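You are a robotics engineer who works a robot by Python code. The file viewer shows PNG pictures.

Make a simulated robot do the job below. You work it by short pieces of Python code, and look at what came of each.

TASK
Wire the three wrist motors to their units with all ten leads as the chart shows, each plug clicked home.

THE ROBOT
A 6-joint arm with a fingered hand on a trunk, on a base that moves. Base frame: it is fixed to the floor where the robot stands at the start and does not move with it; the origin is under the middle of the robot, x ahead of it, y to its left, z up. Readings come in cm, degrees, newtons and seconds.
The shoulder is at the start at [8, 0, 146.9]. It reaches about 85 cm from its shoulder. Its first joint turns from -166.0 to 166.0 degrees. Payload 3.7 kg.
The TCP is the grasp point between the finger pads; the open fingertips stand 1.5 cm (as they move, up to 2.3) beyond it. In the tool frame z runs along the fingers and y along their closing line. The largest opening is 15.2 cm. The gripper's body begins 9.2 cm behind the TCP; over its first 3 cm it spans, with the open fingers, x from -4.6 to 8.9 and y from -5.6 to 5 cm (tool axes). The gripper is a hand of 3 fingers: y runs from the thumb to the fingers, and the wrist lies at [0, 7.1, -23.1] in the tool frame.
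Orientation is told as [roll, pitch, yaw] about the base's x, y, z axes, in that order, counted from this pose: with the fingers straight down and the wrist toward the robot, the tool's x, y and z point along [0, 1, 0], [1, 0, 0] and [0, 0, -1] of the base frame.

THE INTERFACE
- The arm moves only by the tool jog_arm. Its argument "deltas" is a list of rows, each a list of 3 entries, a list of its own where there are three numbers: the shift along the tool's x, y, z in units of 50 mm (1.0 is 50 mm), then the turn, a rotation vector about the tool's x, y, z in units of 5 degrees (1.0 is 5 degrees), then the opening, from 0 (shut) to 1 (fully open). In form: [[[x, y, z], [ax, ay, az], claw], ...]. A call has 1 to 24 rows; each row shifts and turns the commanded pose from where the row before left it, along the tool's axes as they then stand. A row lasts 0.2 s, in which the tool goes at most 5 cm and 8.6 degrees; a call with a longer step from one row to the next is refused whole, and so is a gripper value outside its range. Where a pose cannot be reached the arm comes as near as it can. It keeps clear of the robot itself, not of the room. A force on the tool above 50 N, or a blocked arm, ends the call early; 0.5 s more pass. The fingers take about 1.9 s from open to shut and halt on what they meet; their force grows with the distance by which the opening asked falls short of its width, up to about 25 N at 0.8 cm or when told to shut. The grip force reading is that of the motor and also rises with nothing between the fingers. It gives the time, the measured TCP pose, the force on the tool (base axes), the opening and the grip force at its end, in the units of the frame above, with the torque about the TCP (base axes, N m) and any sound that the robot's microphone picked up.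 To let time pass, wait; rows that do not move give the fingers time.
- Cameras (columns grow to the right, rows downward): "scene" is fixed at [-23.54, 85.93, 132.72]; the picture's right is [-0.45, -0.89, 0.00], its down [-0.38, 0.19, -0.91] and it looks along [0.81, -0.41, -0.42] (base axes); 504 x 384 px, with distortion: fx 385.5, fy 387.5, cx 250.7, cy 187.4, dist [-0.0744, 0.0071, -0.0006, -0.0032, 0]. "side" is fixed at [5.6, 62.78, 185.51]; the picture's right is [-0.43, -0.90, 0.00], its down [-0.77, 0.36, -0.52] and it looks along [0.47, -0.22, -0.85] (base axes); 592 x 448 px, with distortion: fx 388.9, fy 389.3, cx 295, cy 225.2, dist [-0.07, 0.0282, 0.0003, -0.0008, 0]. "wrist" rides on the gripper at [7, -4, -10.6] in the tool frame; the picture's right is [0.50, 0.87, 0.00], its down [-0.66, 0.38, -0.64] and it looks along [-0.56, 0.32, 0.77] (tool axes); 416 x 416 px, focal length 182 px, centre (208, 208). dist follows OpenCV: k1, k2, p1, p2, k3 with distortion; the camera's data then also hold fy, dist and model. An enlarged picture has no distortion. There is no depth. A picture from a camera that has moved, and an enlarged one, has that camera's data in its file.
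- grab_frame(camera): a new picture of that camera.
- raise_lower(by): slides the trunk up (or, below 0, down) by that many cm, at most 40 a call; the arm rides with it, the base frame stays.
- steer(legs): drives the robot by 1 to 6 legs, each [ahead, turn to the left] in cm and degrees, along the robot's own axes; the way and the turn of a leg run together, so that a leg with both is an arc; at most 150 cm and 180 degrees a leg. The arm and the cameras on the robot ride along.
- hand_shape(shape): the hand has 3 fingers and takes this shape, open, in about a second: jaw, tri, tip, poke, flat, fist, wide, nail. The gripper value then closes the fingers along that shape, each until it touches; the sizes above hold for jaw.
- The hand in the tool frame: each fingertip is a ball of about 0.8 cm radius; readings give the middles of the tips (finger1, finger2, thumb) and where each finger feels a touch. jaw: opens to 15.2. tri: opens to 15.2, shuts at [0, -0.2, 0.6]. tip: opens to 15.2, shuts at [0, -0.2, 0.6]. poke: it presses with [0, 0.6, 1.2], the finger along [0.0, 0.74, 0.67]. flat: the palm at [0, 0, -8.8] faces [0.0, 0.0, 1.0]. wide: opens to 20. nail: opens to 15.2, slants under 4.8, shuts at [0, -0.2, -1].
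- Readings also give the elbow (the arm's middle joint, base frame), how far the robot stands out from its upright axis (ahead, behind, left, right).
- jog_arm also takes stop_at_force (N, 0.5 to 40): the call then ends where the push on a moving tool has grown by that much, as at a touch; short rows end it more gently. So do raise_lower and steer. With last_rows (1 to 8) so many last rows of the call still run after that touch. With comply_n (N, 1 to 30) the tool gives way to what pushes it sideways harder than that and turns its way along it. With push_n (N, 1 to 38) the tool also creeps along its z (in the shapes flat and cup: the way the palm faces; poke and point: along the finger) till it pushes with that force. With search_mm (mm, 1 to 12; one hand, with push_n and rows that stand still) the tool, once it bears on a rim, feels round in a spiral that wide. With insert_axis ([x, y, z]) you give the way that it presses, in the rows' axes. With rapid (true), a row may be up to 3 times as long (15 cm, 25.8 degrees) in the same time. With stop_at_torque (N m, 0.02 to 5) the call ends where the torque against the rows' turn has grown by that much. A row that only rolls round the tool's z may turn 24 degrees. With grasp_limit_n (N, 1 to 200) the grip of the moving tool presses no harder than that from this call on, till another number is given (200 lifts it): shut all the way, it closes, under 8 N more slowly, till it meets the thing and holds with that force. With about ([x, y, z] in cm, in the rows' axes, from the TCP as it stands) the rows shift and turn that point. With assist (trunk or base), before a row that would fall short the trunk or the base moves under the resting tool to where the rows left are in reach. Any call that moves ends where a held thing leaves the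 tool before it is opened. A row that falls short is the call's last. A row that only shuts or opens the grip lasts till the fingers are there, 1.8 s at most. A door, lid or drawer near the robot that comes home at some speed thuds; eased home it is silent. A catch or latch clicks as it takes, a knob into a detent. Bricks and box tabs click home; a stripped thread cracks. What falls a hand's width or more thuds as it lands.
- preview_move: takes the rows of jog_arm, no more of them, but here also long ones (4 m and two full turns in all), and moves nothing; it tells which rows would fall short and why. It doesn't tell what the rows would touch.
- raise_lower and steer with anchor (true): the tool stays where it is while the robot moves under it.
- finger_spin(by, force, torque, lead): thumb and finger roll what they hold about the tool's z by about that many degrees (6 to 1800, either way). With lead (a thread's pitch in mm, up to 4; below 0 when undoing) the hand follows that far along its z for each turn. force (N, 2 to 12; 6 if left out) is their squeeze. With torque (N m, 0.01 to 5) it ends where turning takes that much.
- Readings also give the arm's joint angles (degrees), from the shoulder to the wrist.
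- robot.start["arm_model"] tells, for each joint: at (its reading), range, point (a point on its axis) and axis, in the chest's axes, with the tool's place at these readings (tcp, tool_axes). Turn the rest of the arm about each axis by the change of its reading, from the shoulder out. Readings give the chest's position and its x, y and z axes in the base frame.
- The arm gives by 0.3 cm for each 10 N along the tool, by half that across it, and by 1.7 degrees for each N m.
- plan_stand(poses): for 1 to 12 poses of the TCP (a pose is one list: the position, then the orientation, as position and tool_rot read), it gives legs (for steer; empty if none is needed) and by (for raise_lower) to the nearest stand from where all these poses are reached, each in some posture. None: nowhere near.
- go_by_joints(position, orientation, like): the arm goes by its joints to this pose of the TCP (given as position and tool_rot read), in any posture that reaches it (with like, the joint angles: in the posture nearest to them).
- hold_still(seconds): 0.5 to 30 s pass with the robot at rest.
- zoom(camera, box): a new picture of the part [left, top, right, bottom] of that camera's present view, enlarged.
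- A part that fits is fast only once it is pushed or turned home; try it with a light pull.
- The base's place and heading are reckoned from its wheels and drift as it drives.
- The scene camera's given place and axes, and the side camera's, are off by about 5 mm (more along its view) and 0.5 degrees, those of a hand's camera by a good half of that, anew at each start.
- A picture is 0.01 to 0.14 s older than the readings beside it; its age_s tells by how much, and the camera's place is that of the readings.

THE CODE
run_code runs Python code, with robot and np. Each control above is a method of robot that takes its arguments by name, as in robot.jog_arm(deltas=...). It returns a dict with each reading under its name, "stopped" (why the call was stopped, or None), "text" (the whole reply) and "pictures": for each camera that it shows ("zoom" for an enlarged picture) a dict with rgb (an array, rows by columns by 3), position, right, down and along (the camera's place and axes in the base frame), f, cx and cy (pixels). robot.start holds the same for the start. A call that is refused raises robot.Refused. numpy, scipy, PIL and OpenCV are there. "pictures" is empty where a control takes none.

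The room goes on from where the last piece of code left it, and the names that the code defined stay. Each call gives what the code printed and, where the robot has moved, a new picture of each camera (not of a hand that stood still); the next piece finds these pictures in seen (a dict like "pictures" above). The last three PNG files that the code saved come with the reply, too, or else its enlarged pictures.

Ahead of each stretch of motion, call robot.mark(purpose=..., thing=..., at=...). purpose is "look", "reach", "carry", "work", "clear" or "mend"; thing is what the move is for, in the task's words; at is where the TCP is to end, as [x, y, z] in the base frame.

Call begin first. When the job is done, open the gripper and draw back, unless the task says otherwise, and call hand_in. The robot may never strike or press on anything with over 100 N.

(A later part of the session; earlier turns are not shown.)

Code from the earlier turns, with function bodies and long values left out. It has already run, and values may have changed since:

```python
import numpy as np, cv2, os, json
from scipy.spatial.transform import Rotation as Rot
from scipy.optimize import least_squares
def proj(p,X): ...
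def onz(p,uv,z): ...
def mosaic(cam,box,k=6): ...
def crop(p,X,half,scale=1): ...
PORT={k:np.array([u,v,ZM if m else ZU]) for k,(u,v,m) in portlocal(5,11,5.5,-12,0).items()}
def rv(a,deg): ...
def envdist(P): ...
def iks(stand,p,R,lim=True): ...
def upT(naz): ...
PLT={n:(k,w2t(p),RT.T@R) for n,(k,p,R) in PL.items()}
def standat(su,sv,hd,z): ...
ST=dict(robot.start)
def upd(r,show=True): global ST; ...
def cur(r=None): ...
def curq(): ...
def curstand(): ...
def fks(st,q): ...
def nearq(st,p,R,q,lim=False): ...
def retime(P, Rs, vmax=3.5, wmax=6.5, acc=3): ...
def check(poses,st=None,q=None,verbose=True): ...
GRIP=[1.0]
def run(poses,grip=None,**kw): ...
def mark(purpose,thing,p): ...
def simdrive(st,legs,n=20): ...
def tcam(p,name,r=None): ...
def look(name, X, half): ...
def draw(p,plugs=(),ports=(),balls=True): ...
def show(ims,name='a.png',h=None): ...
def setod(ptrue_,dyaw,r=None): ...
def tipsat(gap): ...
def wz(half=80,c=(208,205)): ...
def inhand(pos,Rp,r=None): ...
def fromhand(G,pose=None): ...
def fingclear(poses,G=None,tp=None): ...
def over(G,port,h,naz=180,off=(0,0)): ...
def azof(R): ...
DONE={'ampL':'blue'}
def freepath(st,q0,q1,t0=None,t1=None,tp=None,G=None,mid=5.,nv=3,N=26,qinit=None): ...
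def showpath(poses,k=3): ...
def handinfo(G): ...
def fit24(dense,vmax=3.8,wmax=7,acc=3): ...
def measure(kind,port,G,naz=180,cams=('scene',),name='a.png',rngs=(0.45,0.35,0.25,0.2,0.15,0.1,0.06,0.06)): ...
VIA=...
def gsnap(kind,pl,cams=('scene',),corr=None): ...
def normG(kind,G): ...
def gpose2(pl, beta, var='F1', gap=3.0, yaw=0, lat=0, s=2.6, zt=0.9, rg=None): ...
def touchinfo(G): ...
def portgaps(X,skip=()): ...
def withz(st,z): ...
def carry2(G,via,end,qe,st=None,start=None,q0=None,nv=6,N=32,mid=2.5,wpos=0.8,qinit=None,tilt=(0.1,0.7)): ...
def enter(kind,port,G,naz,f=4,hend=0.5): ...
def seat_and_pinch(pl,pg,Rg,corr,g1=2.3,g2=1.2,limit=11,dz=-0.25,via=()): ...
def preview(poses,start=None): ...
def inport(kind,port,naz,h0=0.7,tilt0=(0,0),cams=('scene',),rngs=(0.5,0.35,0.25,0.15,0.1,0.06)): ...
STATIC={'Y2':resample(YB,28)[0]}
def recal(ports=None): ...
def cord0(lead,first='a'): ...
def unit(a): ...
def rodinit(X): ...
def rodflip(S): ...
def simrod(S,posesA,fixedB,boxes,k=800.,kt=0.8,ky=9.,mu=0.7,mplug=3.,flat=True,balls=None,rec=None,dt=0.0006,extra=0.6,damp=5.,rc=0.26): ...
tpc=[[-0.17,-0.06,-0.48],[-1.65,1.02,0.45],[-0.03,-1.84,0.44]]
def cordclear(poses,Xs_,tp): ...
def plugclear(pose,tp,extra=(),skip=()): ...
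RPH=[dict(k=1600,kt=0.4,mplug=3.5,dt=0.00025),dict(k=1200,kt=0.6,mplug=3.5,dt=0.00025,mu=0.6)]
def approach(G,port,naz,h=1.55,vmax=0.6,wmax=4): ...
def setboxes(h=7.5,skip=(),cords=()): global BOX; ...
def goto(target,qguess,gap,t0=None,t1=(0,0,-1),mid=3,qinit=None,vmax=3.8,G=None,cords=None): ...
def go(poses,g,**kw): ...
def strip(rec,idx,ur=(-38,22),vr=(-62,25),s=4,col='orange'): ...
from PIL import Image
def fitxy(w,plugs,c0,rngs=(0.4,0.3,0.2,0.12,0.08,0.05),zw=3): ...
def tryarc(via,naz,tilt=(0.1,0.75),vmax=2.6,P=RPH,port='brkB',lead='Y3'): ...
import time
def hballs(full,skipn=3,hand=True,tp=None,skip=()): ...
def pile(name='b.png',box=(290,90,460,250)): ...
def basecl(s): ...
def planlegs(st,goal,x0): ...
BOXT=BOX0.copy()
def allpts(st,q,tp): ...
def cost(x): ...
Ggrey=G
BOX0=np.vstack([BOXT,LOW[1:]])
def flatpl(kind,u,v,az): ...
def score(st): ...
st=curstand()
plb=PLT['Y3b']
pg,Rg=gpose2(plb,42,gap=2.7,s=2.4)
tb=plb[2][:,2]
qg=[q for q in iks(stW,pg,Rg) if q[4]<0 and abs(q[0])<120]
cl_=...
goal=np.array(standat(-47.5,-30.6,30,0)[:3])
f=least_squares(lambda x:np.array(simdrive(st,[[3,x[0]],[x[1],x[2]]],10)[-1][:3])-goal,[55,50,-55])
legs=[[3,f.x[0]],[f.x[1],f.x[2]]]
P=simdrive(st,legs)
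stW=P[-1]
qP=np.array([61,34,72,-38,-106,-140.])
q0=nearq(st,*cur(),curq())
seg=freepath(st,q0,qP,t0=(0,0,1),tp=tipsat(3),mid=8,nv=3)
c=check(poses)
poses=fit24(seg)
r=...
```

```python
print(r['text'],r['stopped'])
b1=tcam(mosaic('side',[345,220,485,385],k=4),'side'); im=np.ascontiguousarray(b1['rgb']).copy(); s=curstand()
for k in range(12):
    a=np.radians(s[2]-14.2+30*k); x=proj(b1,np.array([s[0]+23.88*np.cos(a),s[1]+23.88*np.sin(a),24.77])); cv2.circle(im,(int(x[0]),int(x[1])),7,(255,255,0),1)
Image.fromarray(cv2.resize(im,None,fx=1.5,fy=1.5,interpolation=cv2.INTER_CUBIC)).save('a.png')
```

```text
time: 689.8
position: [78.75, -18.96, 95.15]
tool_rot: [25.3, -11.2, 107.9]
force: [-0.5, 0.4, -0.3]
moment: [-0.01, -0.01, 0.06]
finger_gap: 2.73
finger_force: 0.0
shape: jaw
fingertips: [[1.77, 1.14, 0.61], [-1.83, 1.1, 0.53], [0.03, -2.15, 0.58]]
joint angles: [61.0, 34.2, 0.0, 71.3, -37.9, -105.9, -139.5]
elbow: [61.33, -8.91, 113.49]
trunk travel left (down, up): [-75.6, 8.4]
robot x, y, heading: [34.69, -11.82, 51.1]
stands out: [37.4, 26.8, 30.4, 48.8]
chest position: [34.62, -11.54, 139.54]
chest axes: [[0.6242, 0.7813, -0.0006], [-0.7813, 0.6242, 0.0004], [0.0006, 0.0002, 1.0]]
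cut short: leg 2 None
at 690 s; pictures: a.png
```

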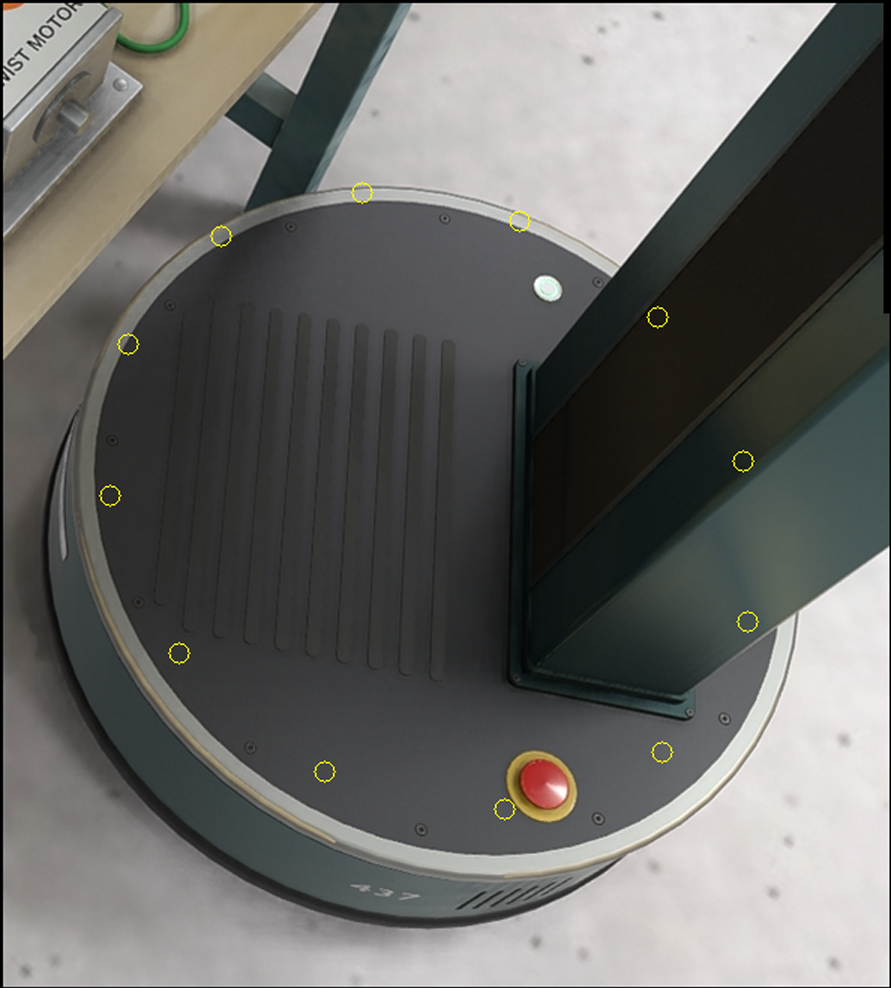

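```python
sc=np.array([onz(b1,np.array(x,float)/1.5,24.77)[:2] for x in[(598,282),(445,218),(291,227),(170,305),(112,440),(138,602),(250,747),(421,829),(598,818),(725,718)]])
def scr(x): a=np.radians(x[2]+np.arange(10)*30-120); return np.c_[x[0]+x[3]*np.cos(a),x[1]+x[3]*np.sin(a)]
f=least_squares(lambda x:(scr(x)-sc).ravel(),[s[0],s[1],s[2],24]); print(f.x.round(2),np.abs(f.fun).max().round(2),np.round(s,2),basecl(f.x))
tru=np.array([f.x[0]+0.1,f.x[1]+0.2,f.x[2]-0.8]); dyaw=tru[2]-s[2]
pt_=np.r_[tru[:2],0]+rv([0,0,1],dyaw)@(cur()[0]-[s[0],s[1],0]); print(pt_-cur()[0],dyaw); setod(pt_,dyaw); print(np.round(curstand(),2))
raw=mosaic('wrist',[170,90,416,330],k=3); w=tcam(raw,'wrist'); Image.fromarray(draw(w,[PLT[k] for k in('Y3a','Y3b','O1a','O1b','G3a','G3b')],list(PORT),False)).save('a.png')
```

```text
[-55.01 -34.38  30.6   23.88] 0.05 [-53.73 -35.66  29.61 139.29] 3.331233767123514
[-1.1029571   1.60399168  0.        ] 0.19517625962564367
[-54.91 -34.18  29.8  139.29]
at 690 s; pictures: a.png
```

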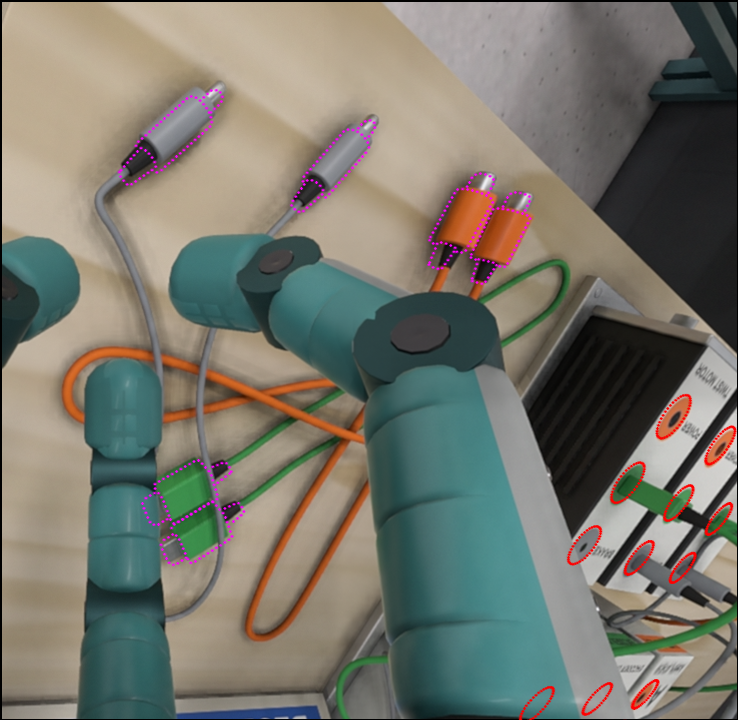

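```python
wc,corr=fitxy(w,[PLT[k] for k in('Y3a','Y3b','O1a','O1b','G3a','G3b')],np.zeros(3),zw=1.0)
px=[(600,580),(611,475),(595,415),(560,360),(510,310),(470,260),(443,205),(447,170),(478,152),(510,165),(535,205),(560,280),(585,340),(620,410),(660,475),(710,525),(752,552)]
VIA['Y3']=[(12-y/18,-12-x/18) for x,y in px]
X0=cord0('Y3','b'); S0=rodinit(X0); st=curstand(); G=Ggrey
pg,Rg=gpose2(PLT['Y3b'],43,gap=2.5,s=2.4); start=(pg+[0.3,0,3.2],Rg); qp=nearq(st,*start,curq()); print(qp.round())
BOXS=BOX0.copy()
def cordboxes(skip=()):
    B=[BOXT[0],BOXT[1],BOXT[2]]+list(BOXT[4:])
    for n in DONE:
        P=PORT[n]; h=3.2 if n in skip else 4.6; r=0.65 if DONE[n]=='grey' else 0.85
        B.append([P[0]-r,P[0]+r,P[1]-r,P[1]+r,P[2],P[2]+h])
    B.append([10.5,26,-58,-15,81,100])
    return np.array(B,float)
t0=time.time()
A4=tryarc([(-19,-50,93),(-8,-43,101),(1,-32,105),(5,-20,104)],222,tilt=(0.15,0.85),vmax=3.0)
print(time.time()-t0); strip(A4[2],np.linspace(4,len(A4[2])-1,8).astype(int))
```

```text
[ 0.25  0.21 -0.17  0.04 -0.48  0.6 ] res 0.028 649 corr [ 0.27  0.24 -0.15]
[  60.   33.   49.  -36. -102. -138.]
  rows 25 margins [105.  82.  49. 126.   5.  10.] hand 3.7 arm 13.0 maxdq 10 end [  17.   16.   96.    0.  -49. -138.]
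   [[-25, -52, 87], [-20, -50, 92], [-14, -47, 97], [-7, -42, 101], [-1, -36, 104], [3, -28, 105], [5, -19, 103], [5, -13, 97], [5, -11, 95]]
   cords 1.9
   gaps [{}, {}] [([-25.7, -43.2, 82.8], -157, 2, 1.0), ([-26.2, -44.1, 82.7], -124, 2, -1.0)]
   [[5, -11, 93], [5, -11, 99], [1, -8, 99], [1, -13, 95], [1, -18, 91], [2, -22, 88], [3, -24, 83], [-3, -25, 83], [-7, -30, 83], [-10, -35, 83], [-15, -39, 82], [-20, -41, 82], [-26, -43, 83]]
   [[5, -11, 93], [5, -10, 99], [2, -9, 96], [0, -15, 94], [0, -20, 91], [0, -23, 86], [2, -27, 82], [-2, -30, 83], [-8, -30, 83], [-14, -31, 82], [-19, -34, 82], [-23, -39, 83], [-26, -44, 83]]
77.7621808052063
at 690 s; pictures: a.png
```

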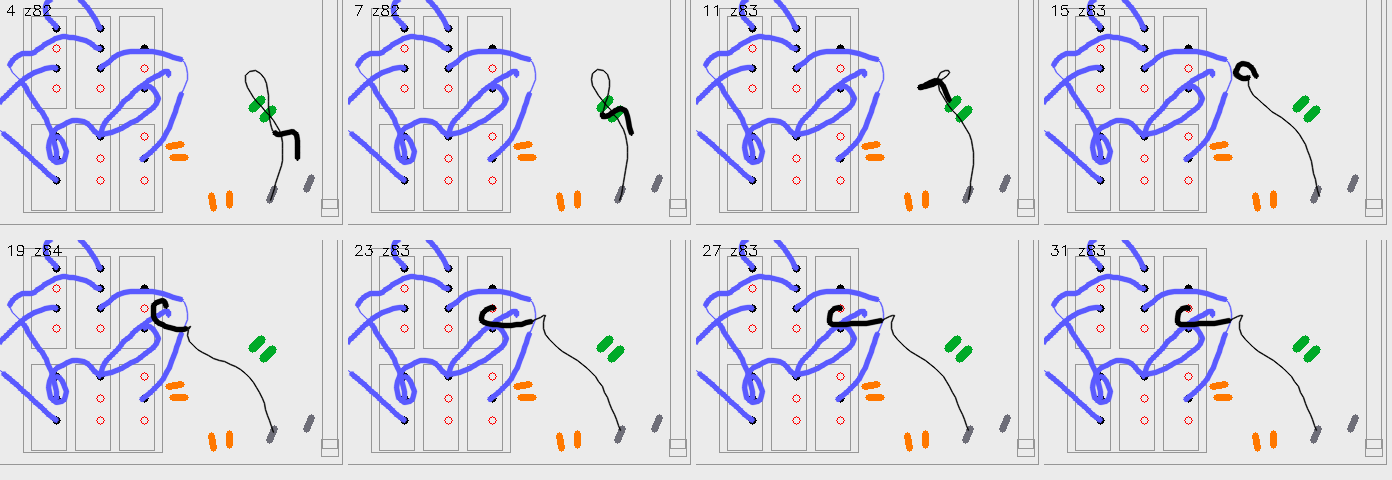

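```python
import os; print(os.cpu_count())
def plan_carry(G,start,qp,port,naz,via,st,tilt=(0.15,0.85),vmax=3.0,cords=None,nv=6):
    e1=over(G,port,2.6,naz); S_=[q for q in iks(st,*e1) if q[4]<0 and abs(q[0])<120]; qe=S_[0]; setboxes(cords=list(STATIC) if cords is None else cords)
    Dn=carry2(G,via,e1,qe,st=st,start=start,q0=qp,nv=nv,N=30,tilt=tilt); setboxes()
    full=retime(*Dn,vmax=vmax,wmax=6.5,acc=3); c=check(full,st=st,q=qp); return Dn,full,c
def twinpose(o,kind):
    X=o['X']; t=X[-1]-X[-4]; az=np.degrees(np.arctan2(t[1],t[0])); return flatpl(kind,X[-1][0],X[-1][1],az)
def relax(o,portA,nazA,P,portB=None,nazB=180,t=1.0,flat=False):
    X=o['X']; tt=unit((X[0]-X[3])[None])[0]; n=o['N'][0]-tt*(o['N'][0]@tt); n/=np.linalg.norm(n); R0=np.stack([np.cross(n,tt),n,tt],1)
    return simrod(o,[(X[0]+0.1*tt,R0)]*2,None if portB is None else (PORT[portB],upT(nazB)),cordboxes([portA,portB]),balls=hballs(None,hand=False),flat=flat,extra=t,**P)
def second(o,kind,G,fixed,nazB,port,naz,via,st,P,beta=43,tilt=(0.15,0.85),yaw=0,rec=None,q6=None):
    pl=twinpose(o,kind); pg,Rg=gpose2(pl,beta,gap=2.5,s=2.4,yaw=yaw); start=(pg+[0,0,1.0],Rg)
    S_=[q for q in iks(st,*start) if q[4]<0 and abs(q[0])<120]
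    if not S_: print('twin out of reach',pl[1].round(1),azof(pl[2])); return None
    qp=S_[0]; print('  twin',pl[1].round(1),round(azof(pl[2])),qp.round())
    Dn,full,c=plan_carry(G,start,qp,port,naz,via,st,tilt=tilt)
    S=rodflip(o); X=S['X']; tt=unit((X[0]-X[3])[None])[0]; n=S['N'][0]-tt*(S['N'][0]@tt); n/=np.linalg.norm(n); R1=np.stack([np.cross(n,tt),n,tt],1)
    a0=fromhand(G,start); ax=np.cross(tt,a0[1][:,2]); R1b=Rot.from_rotvec(ax).as_matrix()@R1; Gm=(G[0],start[1].T@R1b)
    fl=full+[over(G,port,h,naz) for h in(1.5,0.7,0,0)]; PA=[(X[0]+0.1*tt,R1),fromhand(Gm,start)]+[fromhand(Gm,x) for x in fl]
    o2=simrod(S,PA,(PORT[fixed],upT(nazB)),cordboxes([fixed,port]),balls=hballs([start,start]+fl,tp=tpc),flat=False,rec=rec,**P)
    return o2,full
t0=time.time(); RES={}
for i in(0,1):
    o1=relax(A4[1][i],'brkB',222,RPH[i]); rec=[]
    x=second(o1,'grey',G,'brkB',222,'twistB',232,[(-21,-38,93),(-14,-28,102),(-12,-17,103)],withz(st,143),RPH[i],rec=rec,yaw=-12)
    if x: o3=relax(x[0],'twistB',232,RPH[i],'brkB',222); RES['A',i]=(o1,x[0],o3); print(o3['X'][::4].round().astype(int).tolist(),portgaps(o3['X'],['twistB','brkB']))
print(time.time()-t0)
L=[x['X'] for k_ in RES for x in RES[k_]]; L+= [L[-1]]*(8-len(L)); strip(L,range(8))
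```

```text
2
  twin [-25.6 -43.   82.7] -160 [  36.   16.   64.  -39.  -94. -146.]
  rows 42 margins [123.  48.  10. 125.   4.   5.] hand 4.2 arm 14.7 maxdq 11 end [  15.  -11.  113.   12.  -40. -150.]
[[-12, -11, 90], [-12, -11, 96], [-12, -14, 101], [-14, -20, 101], [-18, -20, 97], [-22, -18, 93], [-23, -13, 90], [-17, -13, 91], [-11, -14, 93], [-6, -14, 95], [0, -12, 97], [5, -11, 99], [5, -11, 93]] {'twistP': (1.9, 0.2)}
  twin [-26.  -44.2  82.7] -124 [  25.    0.   85.  -41.  -81. -169.]
  rows 32 margins [136.  50.   5. 116.  17.   3.] hand 4.2 arm 11.0 maxdq 7 end [  15.  -11.  113.   12.  -40. -150.]
[[-12, -11, 90], [-12, -11, 96], [-9, -15, 99], [-7, -20, 96], [-8, -23, 92], [-10, -27, 87], [-9, -27, 82], [-6, -24, 85], [-3, -22, 90], [-1, -18, 94], [1, -13, 97], [5, -11, 99], [5, -11, 93]] {}
168.81801652908325
at 690 s; pictures: a.png
```

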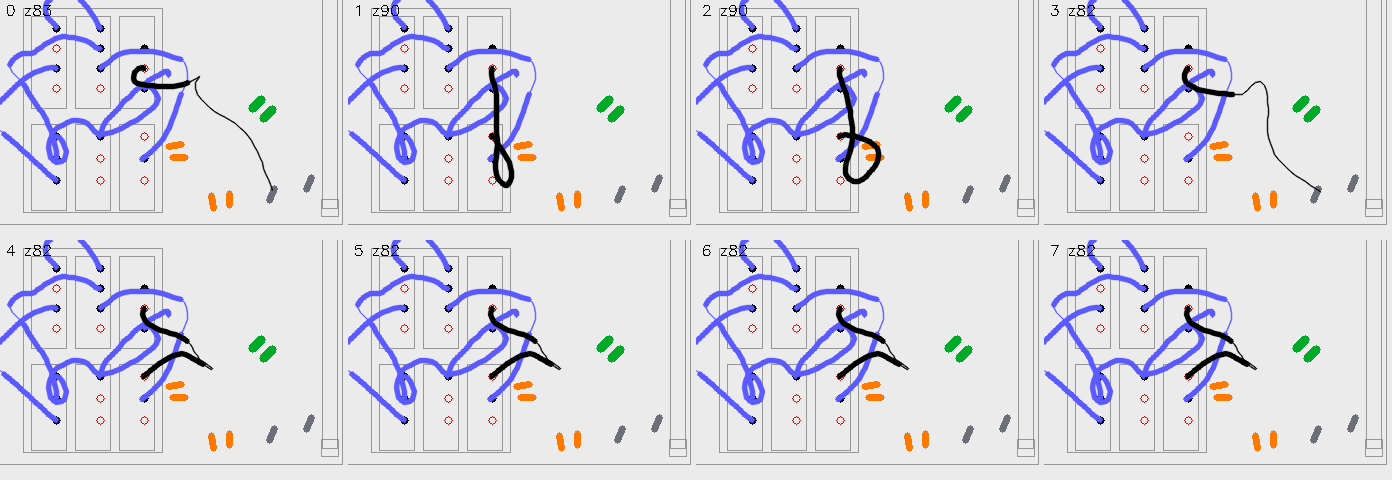

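```python
plf=PLT['Y3b']; pg,Rg=gpose2(plf,42,gap=2.5,s=2.4); tb=plf[2][:,2]; corr=np.array([0.27,0.24,-0.1])
hov=(pg-corr-0.8*tb+[0,0,2.6],Rg); print(check([(pg-corr+[0,0,-0.6],Rg)]))
poses,c=goto(hov,[62,32,48,-36,-100,-137],2.7,t0=None,t1=(tb[0]*0.3,tb[1]*0.3,-1),mid=3,vmax=2.5)
if c and c['m']>2 and preview(poses): r=run(poses,grip=2.7/15.2)
raw=mosaic('wrist',[100,110,330,350],k=3); w=tcam(raw,'wrist')
wc,corr=fitxy(w,[PLT[k] for k in('Y3a','Y3b','O1a','O1b')],corr,zw=1.0)
Image.fromarray(draw(wc,[PLT[k] for k in('Y3a','Y3b','O1a','O1b')],[],False)).save('a.png')
```

```text
rows 1 margins [104.  85.  26. 129.  25.  41.] hand 4.3 arm 14.8 maxdq 43 end [  60.   39.   28.  -35.  -90. -131.]
{'m': np.float64(24.991767246817886), 'hand': np.float64(4.342469582056841), 'arm': np.float64(14.798914930888866), 'dq': np.float64(43.49376048770603), 'Q': array([[  60.48078444,   39.0651664 ,   27.80623951,  -35.18216238,
         -90.00823275, -130.70615167]])}
  rows 7 margins [103.  88.  40. 126.   9.  33.] hand 7.5 arm 17.2 maxdq 6 end [  60.   36.   42.  -36.  -99. -137.]
   [[-17, -57, 94], [-20, -55, 90], [-23, -53, 87]]
   finger clearance 4.37 self 7.5
   preview: every row is in reach
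t=691.8 tcp [-23.03 -53.16  86.59] F [0.7 0.5 0.1] gap 2.73 ff 0.0 q [  60   36   42  -36  -99 -137] zc 139.54 | joints allow a turn about the tool's z of: [10.0, -30.0]
   left [ 0.2  -0.01  0.06] 0.12
[ 0.18  0.08 -0.22 -0.01 -0.   -0.  ] res 0.012 98 corr [ 0.18  0.07 -0.22]
at 692 s; pictures: scene, wrist, side, a.png
```

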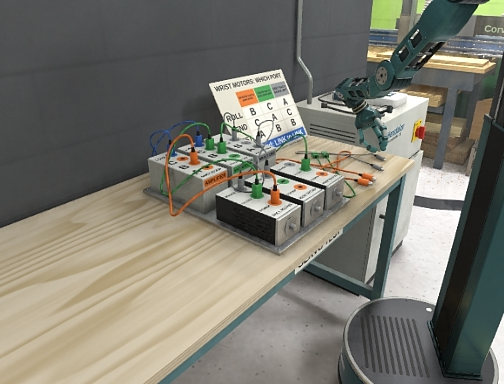

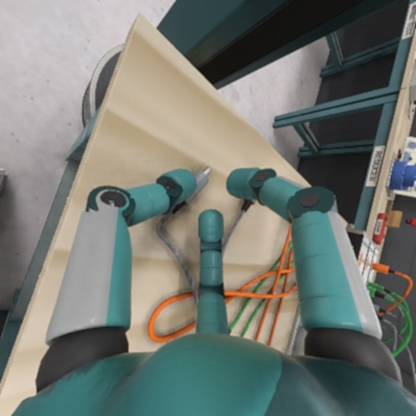

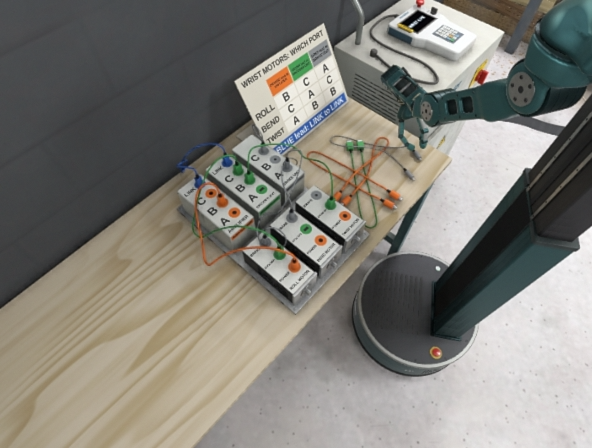

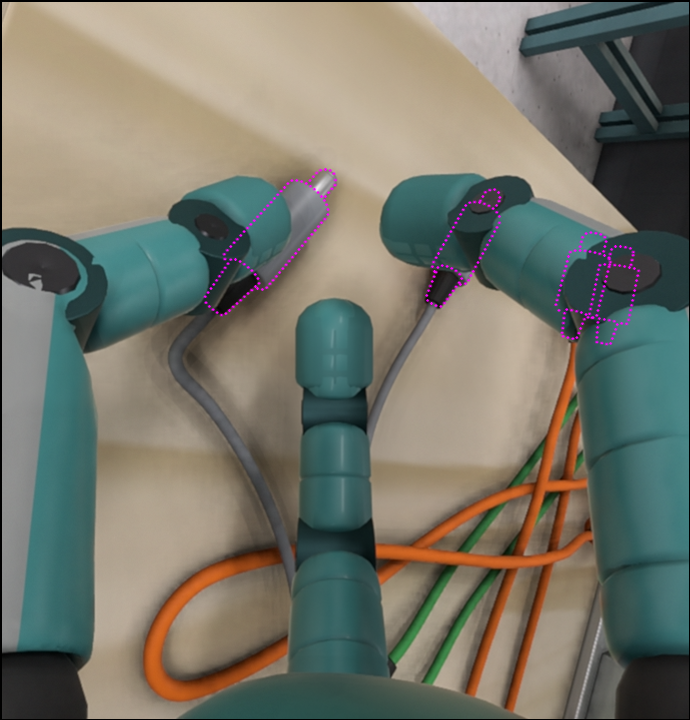

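```python
corr=np.array([0.18,0.08,-0.15])
ok=seat_and_pinch(plf,pg,Rg,corr,g1=2.5,g2=1.2,limit=11,dz=-0.3,via=[pg+[0.1,-0.05,1.3]])
print(ok, ST.get('touch'))
w=wz(70); show([w['rgb'],crop(look('scene',pg,6),pg+[0,0,-1],100,2.5)['rgb'],crop(look('side',pg,6),pg+[0,0,-1],100,2.5)['rgb']],h=500)
```

```text
t=694.1 tcp [-23.49 -52.83  83.85] F [-0.3  0.4  0.4] gap 2.37 ff 0.0 q [  60   38   31  -35  -92 -132] zc 139.54 | touch: [-, -, [-0.45, -2.2, 1.57]] ; joints allow a turn about the tool's z of: [0.0, -40.0] ; stopped in row 9: the force on the tool changed by as much as was asked; the commanded pose now lies on the row's line, as far along as the tool got
   left [ 0.04  0.18 -0.15] 0.24
   tips over table 0.65 [-0.04 -0.18 -0.25]
t=695.6 tcp [-23.31 -52.6   83.74] F [-0.8 -0.7  1.5] gap 1.65 ff 10.6 q [  60   39   29  -35  -91 -131] zc 139.54 | mean force: [0.14, -0.5, 1.77] ; touch: [[0.39, -0.13, 1.09], [-1.02, 0.27, 0.5], [-0.34, -1.07, 0.62]] ; joints allow a turn about the tool's z of: [0.0, -40.0]
   left [-0.18 -0.23 -0.19] 0.15
[[0.51, 0.32, 0.23], [-1.32, 0.69, 0.5], [0.02, -1.53, 0.46]]
True [[0.39, -0.13, 1.09], [-1.02, 0.27, 0.5], [-0.34, -1.07, 0.62]]
at 696 s; pictures: scene, wrist, side, a.png
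```

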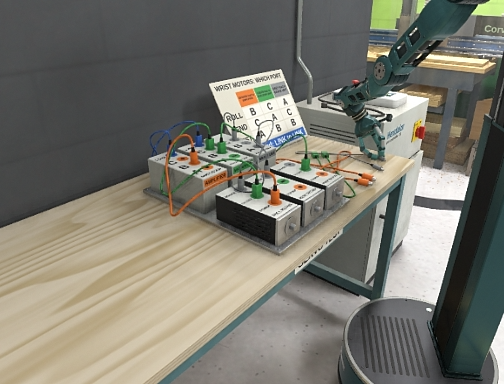

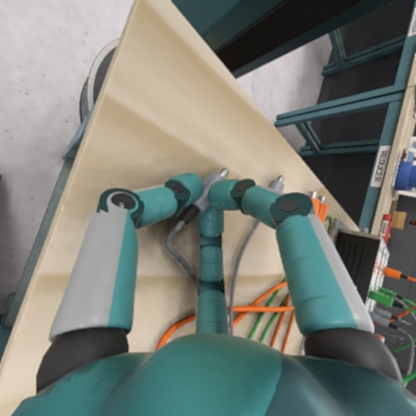

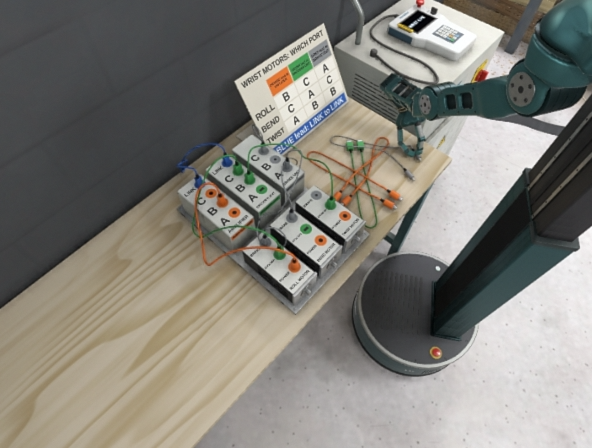

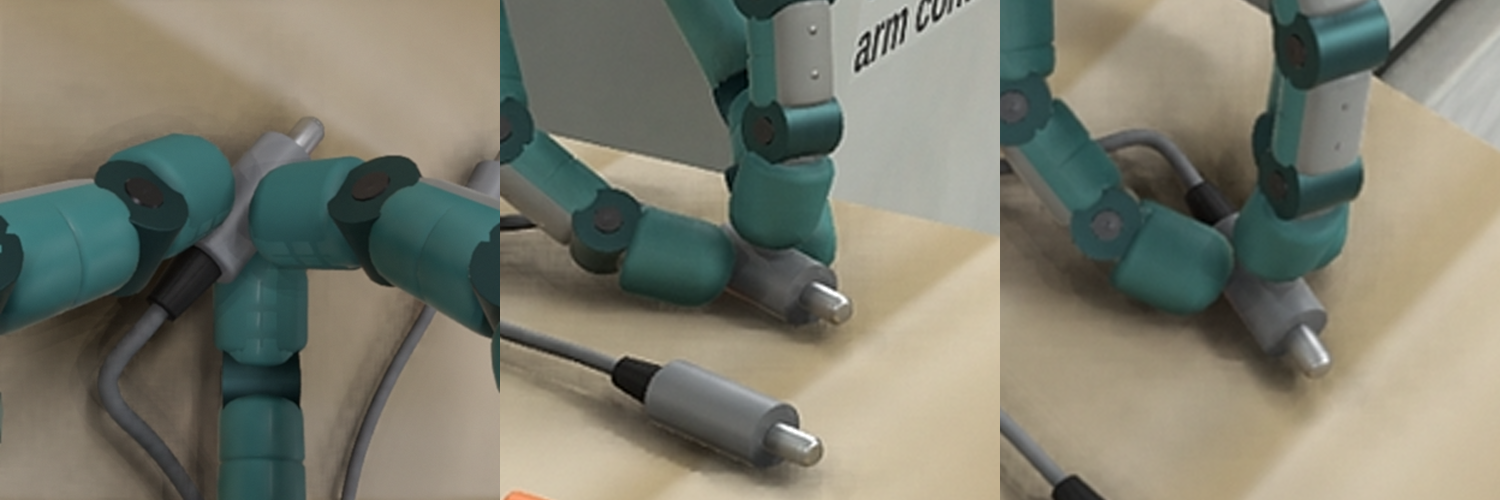

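```python
mark('carry','first plug of the grey TWIST lead to BRAKE UNIT B',over(G,'brkB',2.6,222)[0])
p,R=cur(); r=run([(p+[0.25*z,0.05*z,z],R) for z in(0.5,1.4,2.6,3.4)]); print(r['fingertips'],r.get('touch'))
G1,V=gsnap('grey',('grey',fromhand(G)[0]+corr,fromhand(G)[1]),corr=corr); G1=normG('grey',(G1[0]-cur()[1].T@corr,G1[1])); handinfo(G1); touchinfo(G1)
st=curstand(); Dn,full,c=plan_carry(G1,cur(),curq(),'brkB',222,[(-18,-49.5,93),(-8,-43,101),(1,-32,105),(5,-20,104)],st,vmax=3.3)
print([fromhand(G1,x)[0].round().astype(int).tolist() for x in full[::2]],cordclear(full,list(STATIC.values()),tpc))
```

```text
t=696.9 tcp [-22.63 -52.55  87.03] F [ 0.1  0.5 -0.2] gap 1.7 ff 4.7 q [  60   35   44  -35 -101 -137] zc 139.54 | touch: [-, [-0.99, 0.23, 0.58], [-0.32, -1.04, 0.69]] ; joints allow a turn about the tool's z of: [10.0, -30.0]
   left [0.18 0.12 0.11] 0.36
[[0.73, 0.38, 0.34], [-1.4, 0.81, 0.45], [-0.01, -1.61, 0.59]] [None, [-0.99, 0.23, 0.58], [-0.32, -1.04, 0.69]]
  fit moved [-0.27  0.23 -0.07] [ -1.5  -8.4 -29.9] res 0.010
  tips in plug frame [[-0.35, 1.45, -1.46], [-1.15, -0.31, -2.44], [1.44, 0.74, -2.4]] beta 42
  tips in plug frame [[0.1, 1.32, -1.58], [-1.33, 0.01, -2.56], [1.46, -0.04, -2.52]] beta 42
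  touches in plug frame [None, [-0.62, -0.02, -2.43], [0.81, -0.1, -2.42]]
  rows 24 margins [105.  78.  44. 124.   5.  17.] hand 2.6 arm 10.9 maxdq 11 end [  11.   12.   98.  -20.  -42. -123.]
[[-24, -51, 87], [-21, -50, 90], [-16, -49, 94], [-12, -46, 98], [-8, -43, 101], [-4, -39, 103], [0, -34, 105], [3, -28, 105], [5, -22, 104], [5, -16, 101], [5, -13, 97], [5, -11, 96]] [31.5, 30.4, 28.8, 27.1, 25.5, 24.0, 22.8, 21.8, 21.1, 20.2, 19.6, 19.0, 17.5, 15.8, 14.0, 11.9, 9.7, 7.7, 5.7, 3.6, 2.2, 1.5, 1.3, 1.1]
at 697 s; pictures: scene, wrist, side, a.png
```

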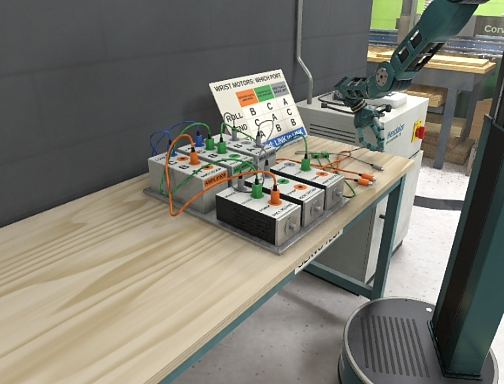

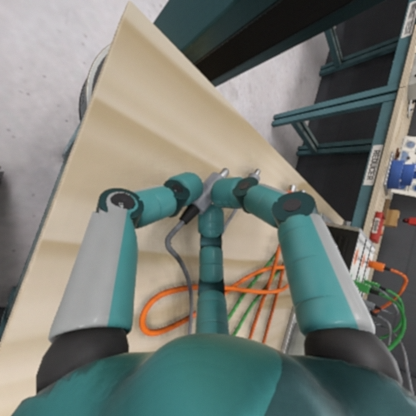

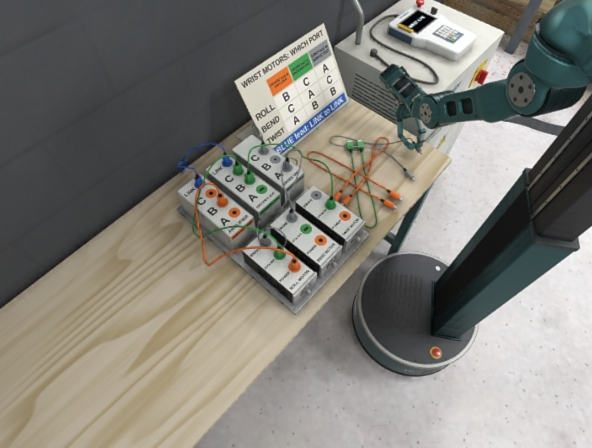

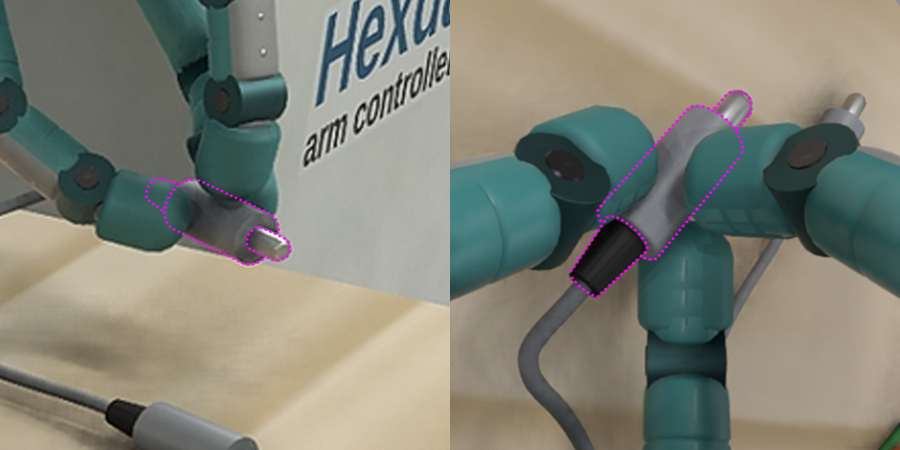

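```python
G=G1
if c['m']>3 and preview(full):
    r=run(full); print(r['fingertips'],r.get('touch'))
ms,mc=pile(box=(230,90,440,240))
```

```text
preview: every row is in reach
t=702.2 tcp [  4.36 -11.58  97.83] F [ 0.4 -1.1  0.5] gap 1.61 ff 4.9 q [  12   12   98  -20  -42 -123] zc 139.54 | touch: [-, [-1.15, 0.2, 0.59], [-0.34, -1.1, 0.56]] ; joints allow a turn about the tool's z of: [320.0, -20.0]
   left [-0.01 -0.09  0.03] 0.3
[[0.73, 0.38, 0.34], [-1.29, 0.79, 0.57], [0.0, -1.56, 0.58]] [None, [-1.15, 0.2, 0.59], [-0.34, -1.1, 0.56]]
at 702 s; pictures: scene, wrist, side, b.png
```

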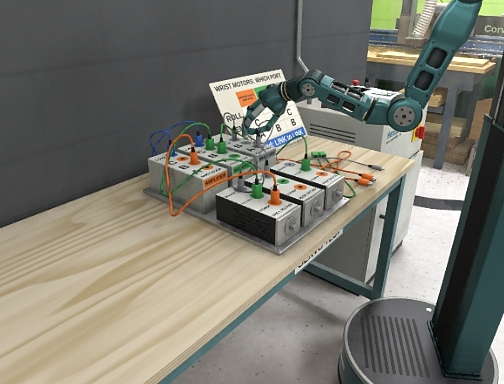

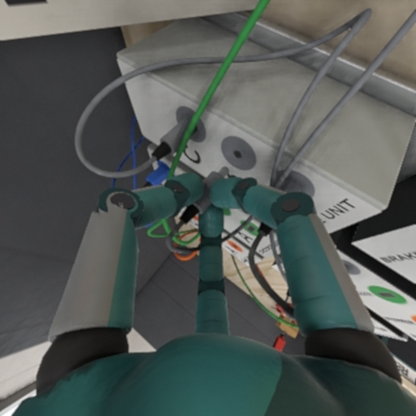

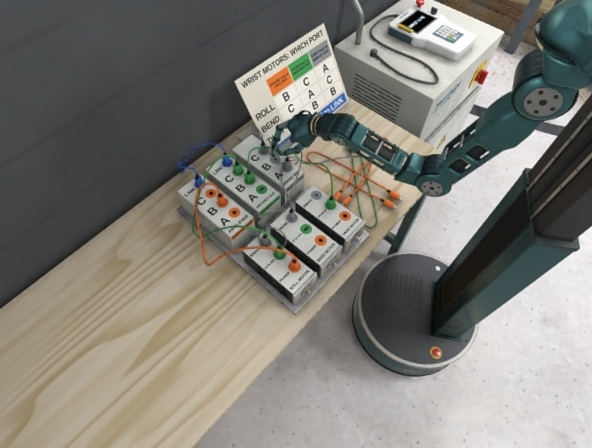

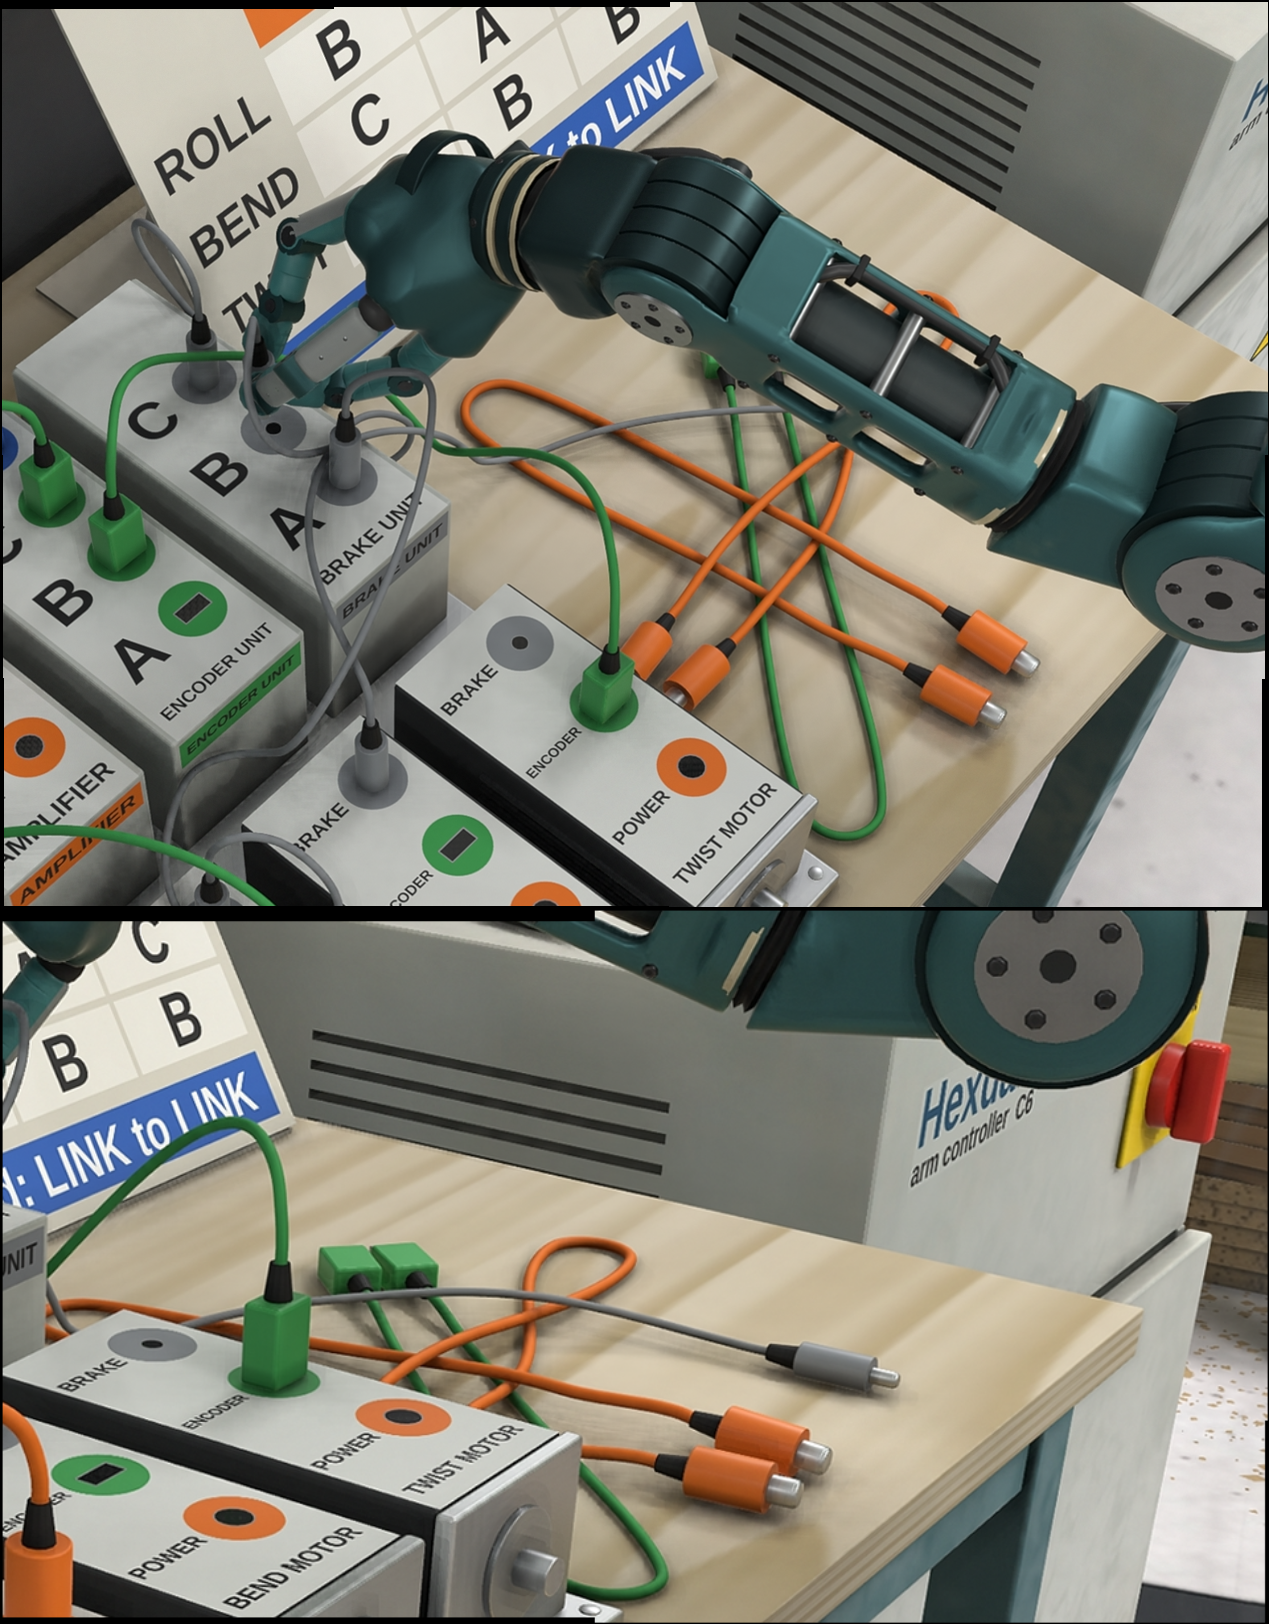

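```python
G2m,V=measure('grey','brkB',G,222,cams=('scene','side')); G2m=normG('grey',G2m); handinfo(G2m)
X=PORT['brkB']+[-1,0,4]; w=tcam(mosaic('wrist',[150,80,340,300],k=3),'wrist')
show([crop(look('scene',X,9),X,135,2.6)['rgb'],crop(look('side',X,9),X,135,2.6)['rgb'],w['rgb']],'b.png',h=700)
```

```text
cam fix [ 0.2   0.58 -0.11  0.36 -0.04  0.98] res 0.006 n 218
  fit moved [ 0.17  0.08 -0.04] [-2.1  2.3  2.3] res 0.008
  true-reading [ 0.    0.66 -0.03] plug-port [0.06 0.61 2.59] tilt/yaw [-2.6 -0.1 -1.1]
  tips in plug frame [[0.56, 1.73, -1.49], [-0.81, 0.48, -2.42], [1.87, 0.39, -2.41]] beta 44
at 702 s; pictures: a.png
```

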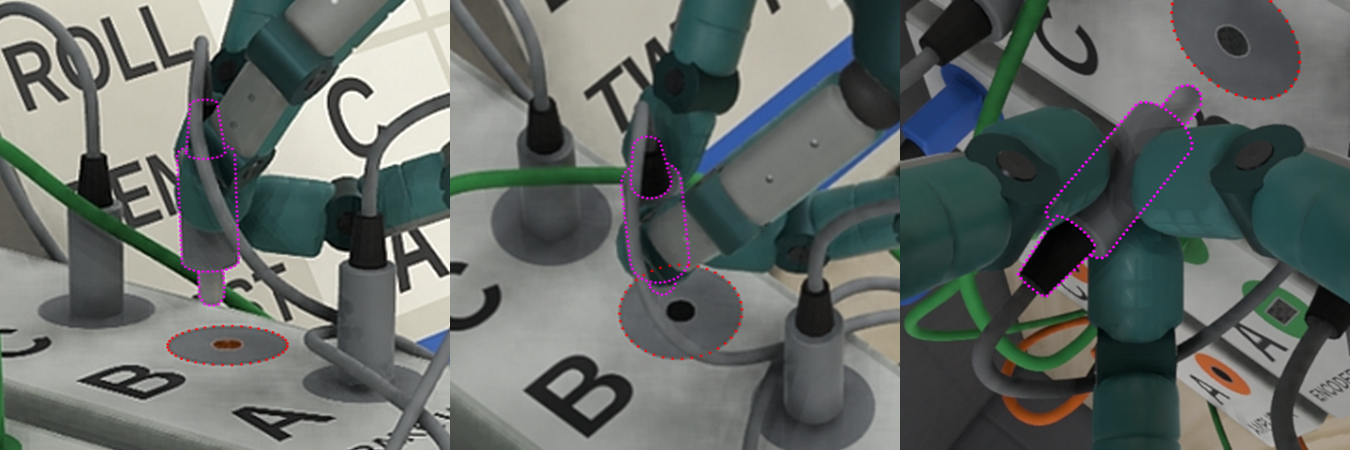

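```python
G=G2m; naz=222
print(min(plugclear(over(G,'brkB',h,naz),np.array(ST['fingertips'])) for h in(1.5,0.5,0)))
mark('carry','grey TWIST plug into the hole of BRAKE UNIT B',over(G,'brkB',0.5,naz)[0])
if approach(G,'brkB',naz,h=1.5):
    G3m,V=measure('grey','brkB',G,naz,cams=('scene','side'),rngs=(0.25,0.2,0.15,0.1,0.06,0.06)); G3m=normG('grey',G3m)
```

```text
0.8
  rows 4 margins [149.  77.  50. 147.  74.  45.] hand 1.4 arm 9.7 maxdq 4 end [  15.   11.   93.  -14.  -34. -125.]
t=703.3 tcp [  4.36 -12.22  96.75] F [ 0.  -0.2  0.6] gap 1.61 ff 5.1 q [  14   11   96  -13  -38 -126] zc 139.54 | touch: [-, [-1.11, 0.23, 0.62], [-0.26, -1.11, 0.6]] ; joints allow a turn about the tool's z of: [320.0, -20.0]
   left [-0.03 -0.09 -0.06] 0.29
cam fix [ 0.16  0.6  -0.16  0.28  0.07  1.  ] res 0.007 n 151
  fit moved [0.52 0.32 0.02] [-1.4  0.7 -9.6] res 0.012
  true-reading [-0.06  0.66 -0.1 ] plug-port [0.06 0.18 1.43] tilt/yaw [-1.1  0.8 10.4]
at 703 s; pictures: scene, wrist, side, a.png
```

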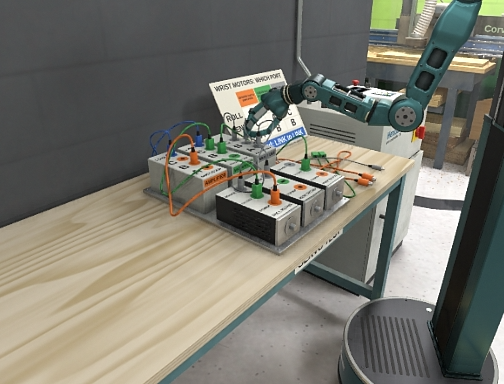

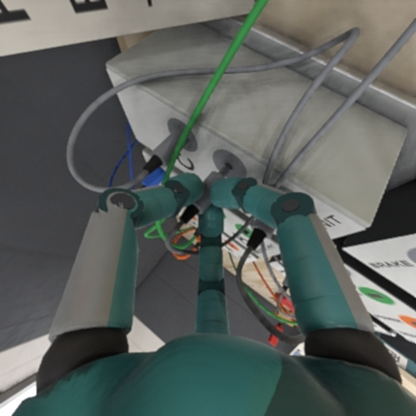

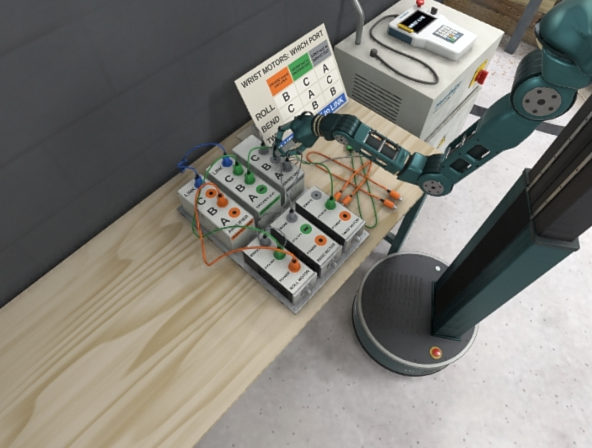

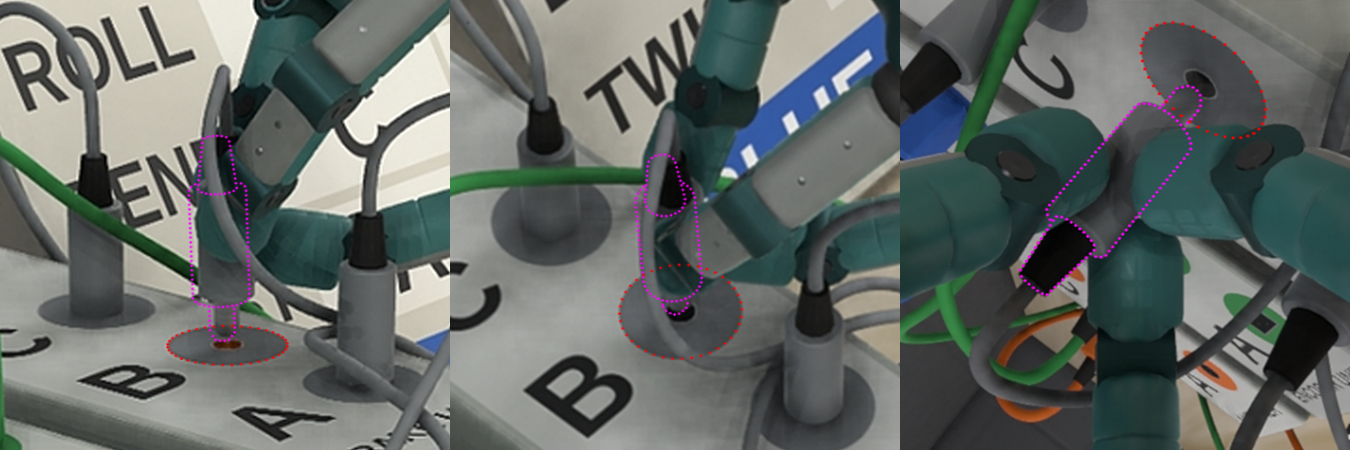

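```python
plug_true=fromhand(G3m); wc=recal(); G=normG('grey',inhand(*plug_true)); handinfo(G); print((fromhand(G)[0]-PORT['brkB']).round(2))
mark('work','press the grey TWIST plug home in BRAKE UNIT B',over(G,'brkB',0,naz)[0])
ok=enter('grey','brkB',G,naz,f=2.5,hend=0.45); print(ok,ST['fingertips'],ST.get('touch'))
pos,Rp,cr_=inport('grey','brkB',naz,0.7,cams=('scene','side'),rngs=(0.4,0.3,0.2,0.15,0.1,0.06))
```

```text
cam fix [ 0.16  0.6  -0.16  0.27  0.07  1.  ] res 0.007 n 153
   shift [-0.06  0.66 -0.1 ]
cam fix [ 0.   -0.02 -0.16  0.28  0.07 -0.01] res 0.005 n 168
   left [-0.  -0.  -0.1] [-54.7 -34.5  30.8 139.3]
  tips in plug frame [[0.08, 1.45, -1.59], [-1.29, 0.23, -2.56], [1.38, 0.11, -2.52]] beta 45
[0.06 0.18 1.43]
t=705.2 tcp [  4.19 -11.85  96.  ] F [-0.  -0.9  0.6] gap 1.56 ff 7.1 q [  15   10   95  -12  -35 -126] zc 139.54 | touch: [[0.41, -0.09, 1.12], [-1.11, 0.19, 0.54], [-0.3, -1.15, 0.63]] ; joints allow a turn about the tool's z of: [320.0, -10.0] ; stopped in row 6: the force on the tool changed by as much as was asked; the commanded pose now lies on the row's line, as far along as the tool got
   left [ 0.02  0.06 -0.26] 0.25
   plug-port [-0.02 -0.06  0.71]
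True [[0.5, 0.26, 0.16], [-1.29, 0.79, 0.57], [0.0, -1.56, 0.58]] [[0.41, -0.09, 1.12], [-1.11, 0.19, 0.54], [-0.3, -1.15, 0.63]]
cam fix [ 0.08 -0.03 -0.09  0.39  0.04 -0.03] res 0.005 n 142
  h 0.84 tilt [ 3.5 -0.5] off [-0.02 -0.01] top leans [-0.01 -0.06] res 0.009 true-reading [ 0.08 -0.   -0.01]
at 705 s; pictures: scene, wrist, side, a.png
```

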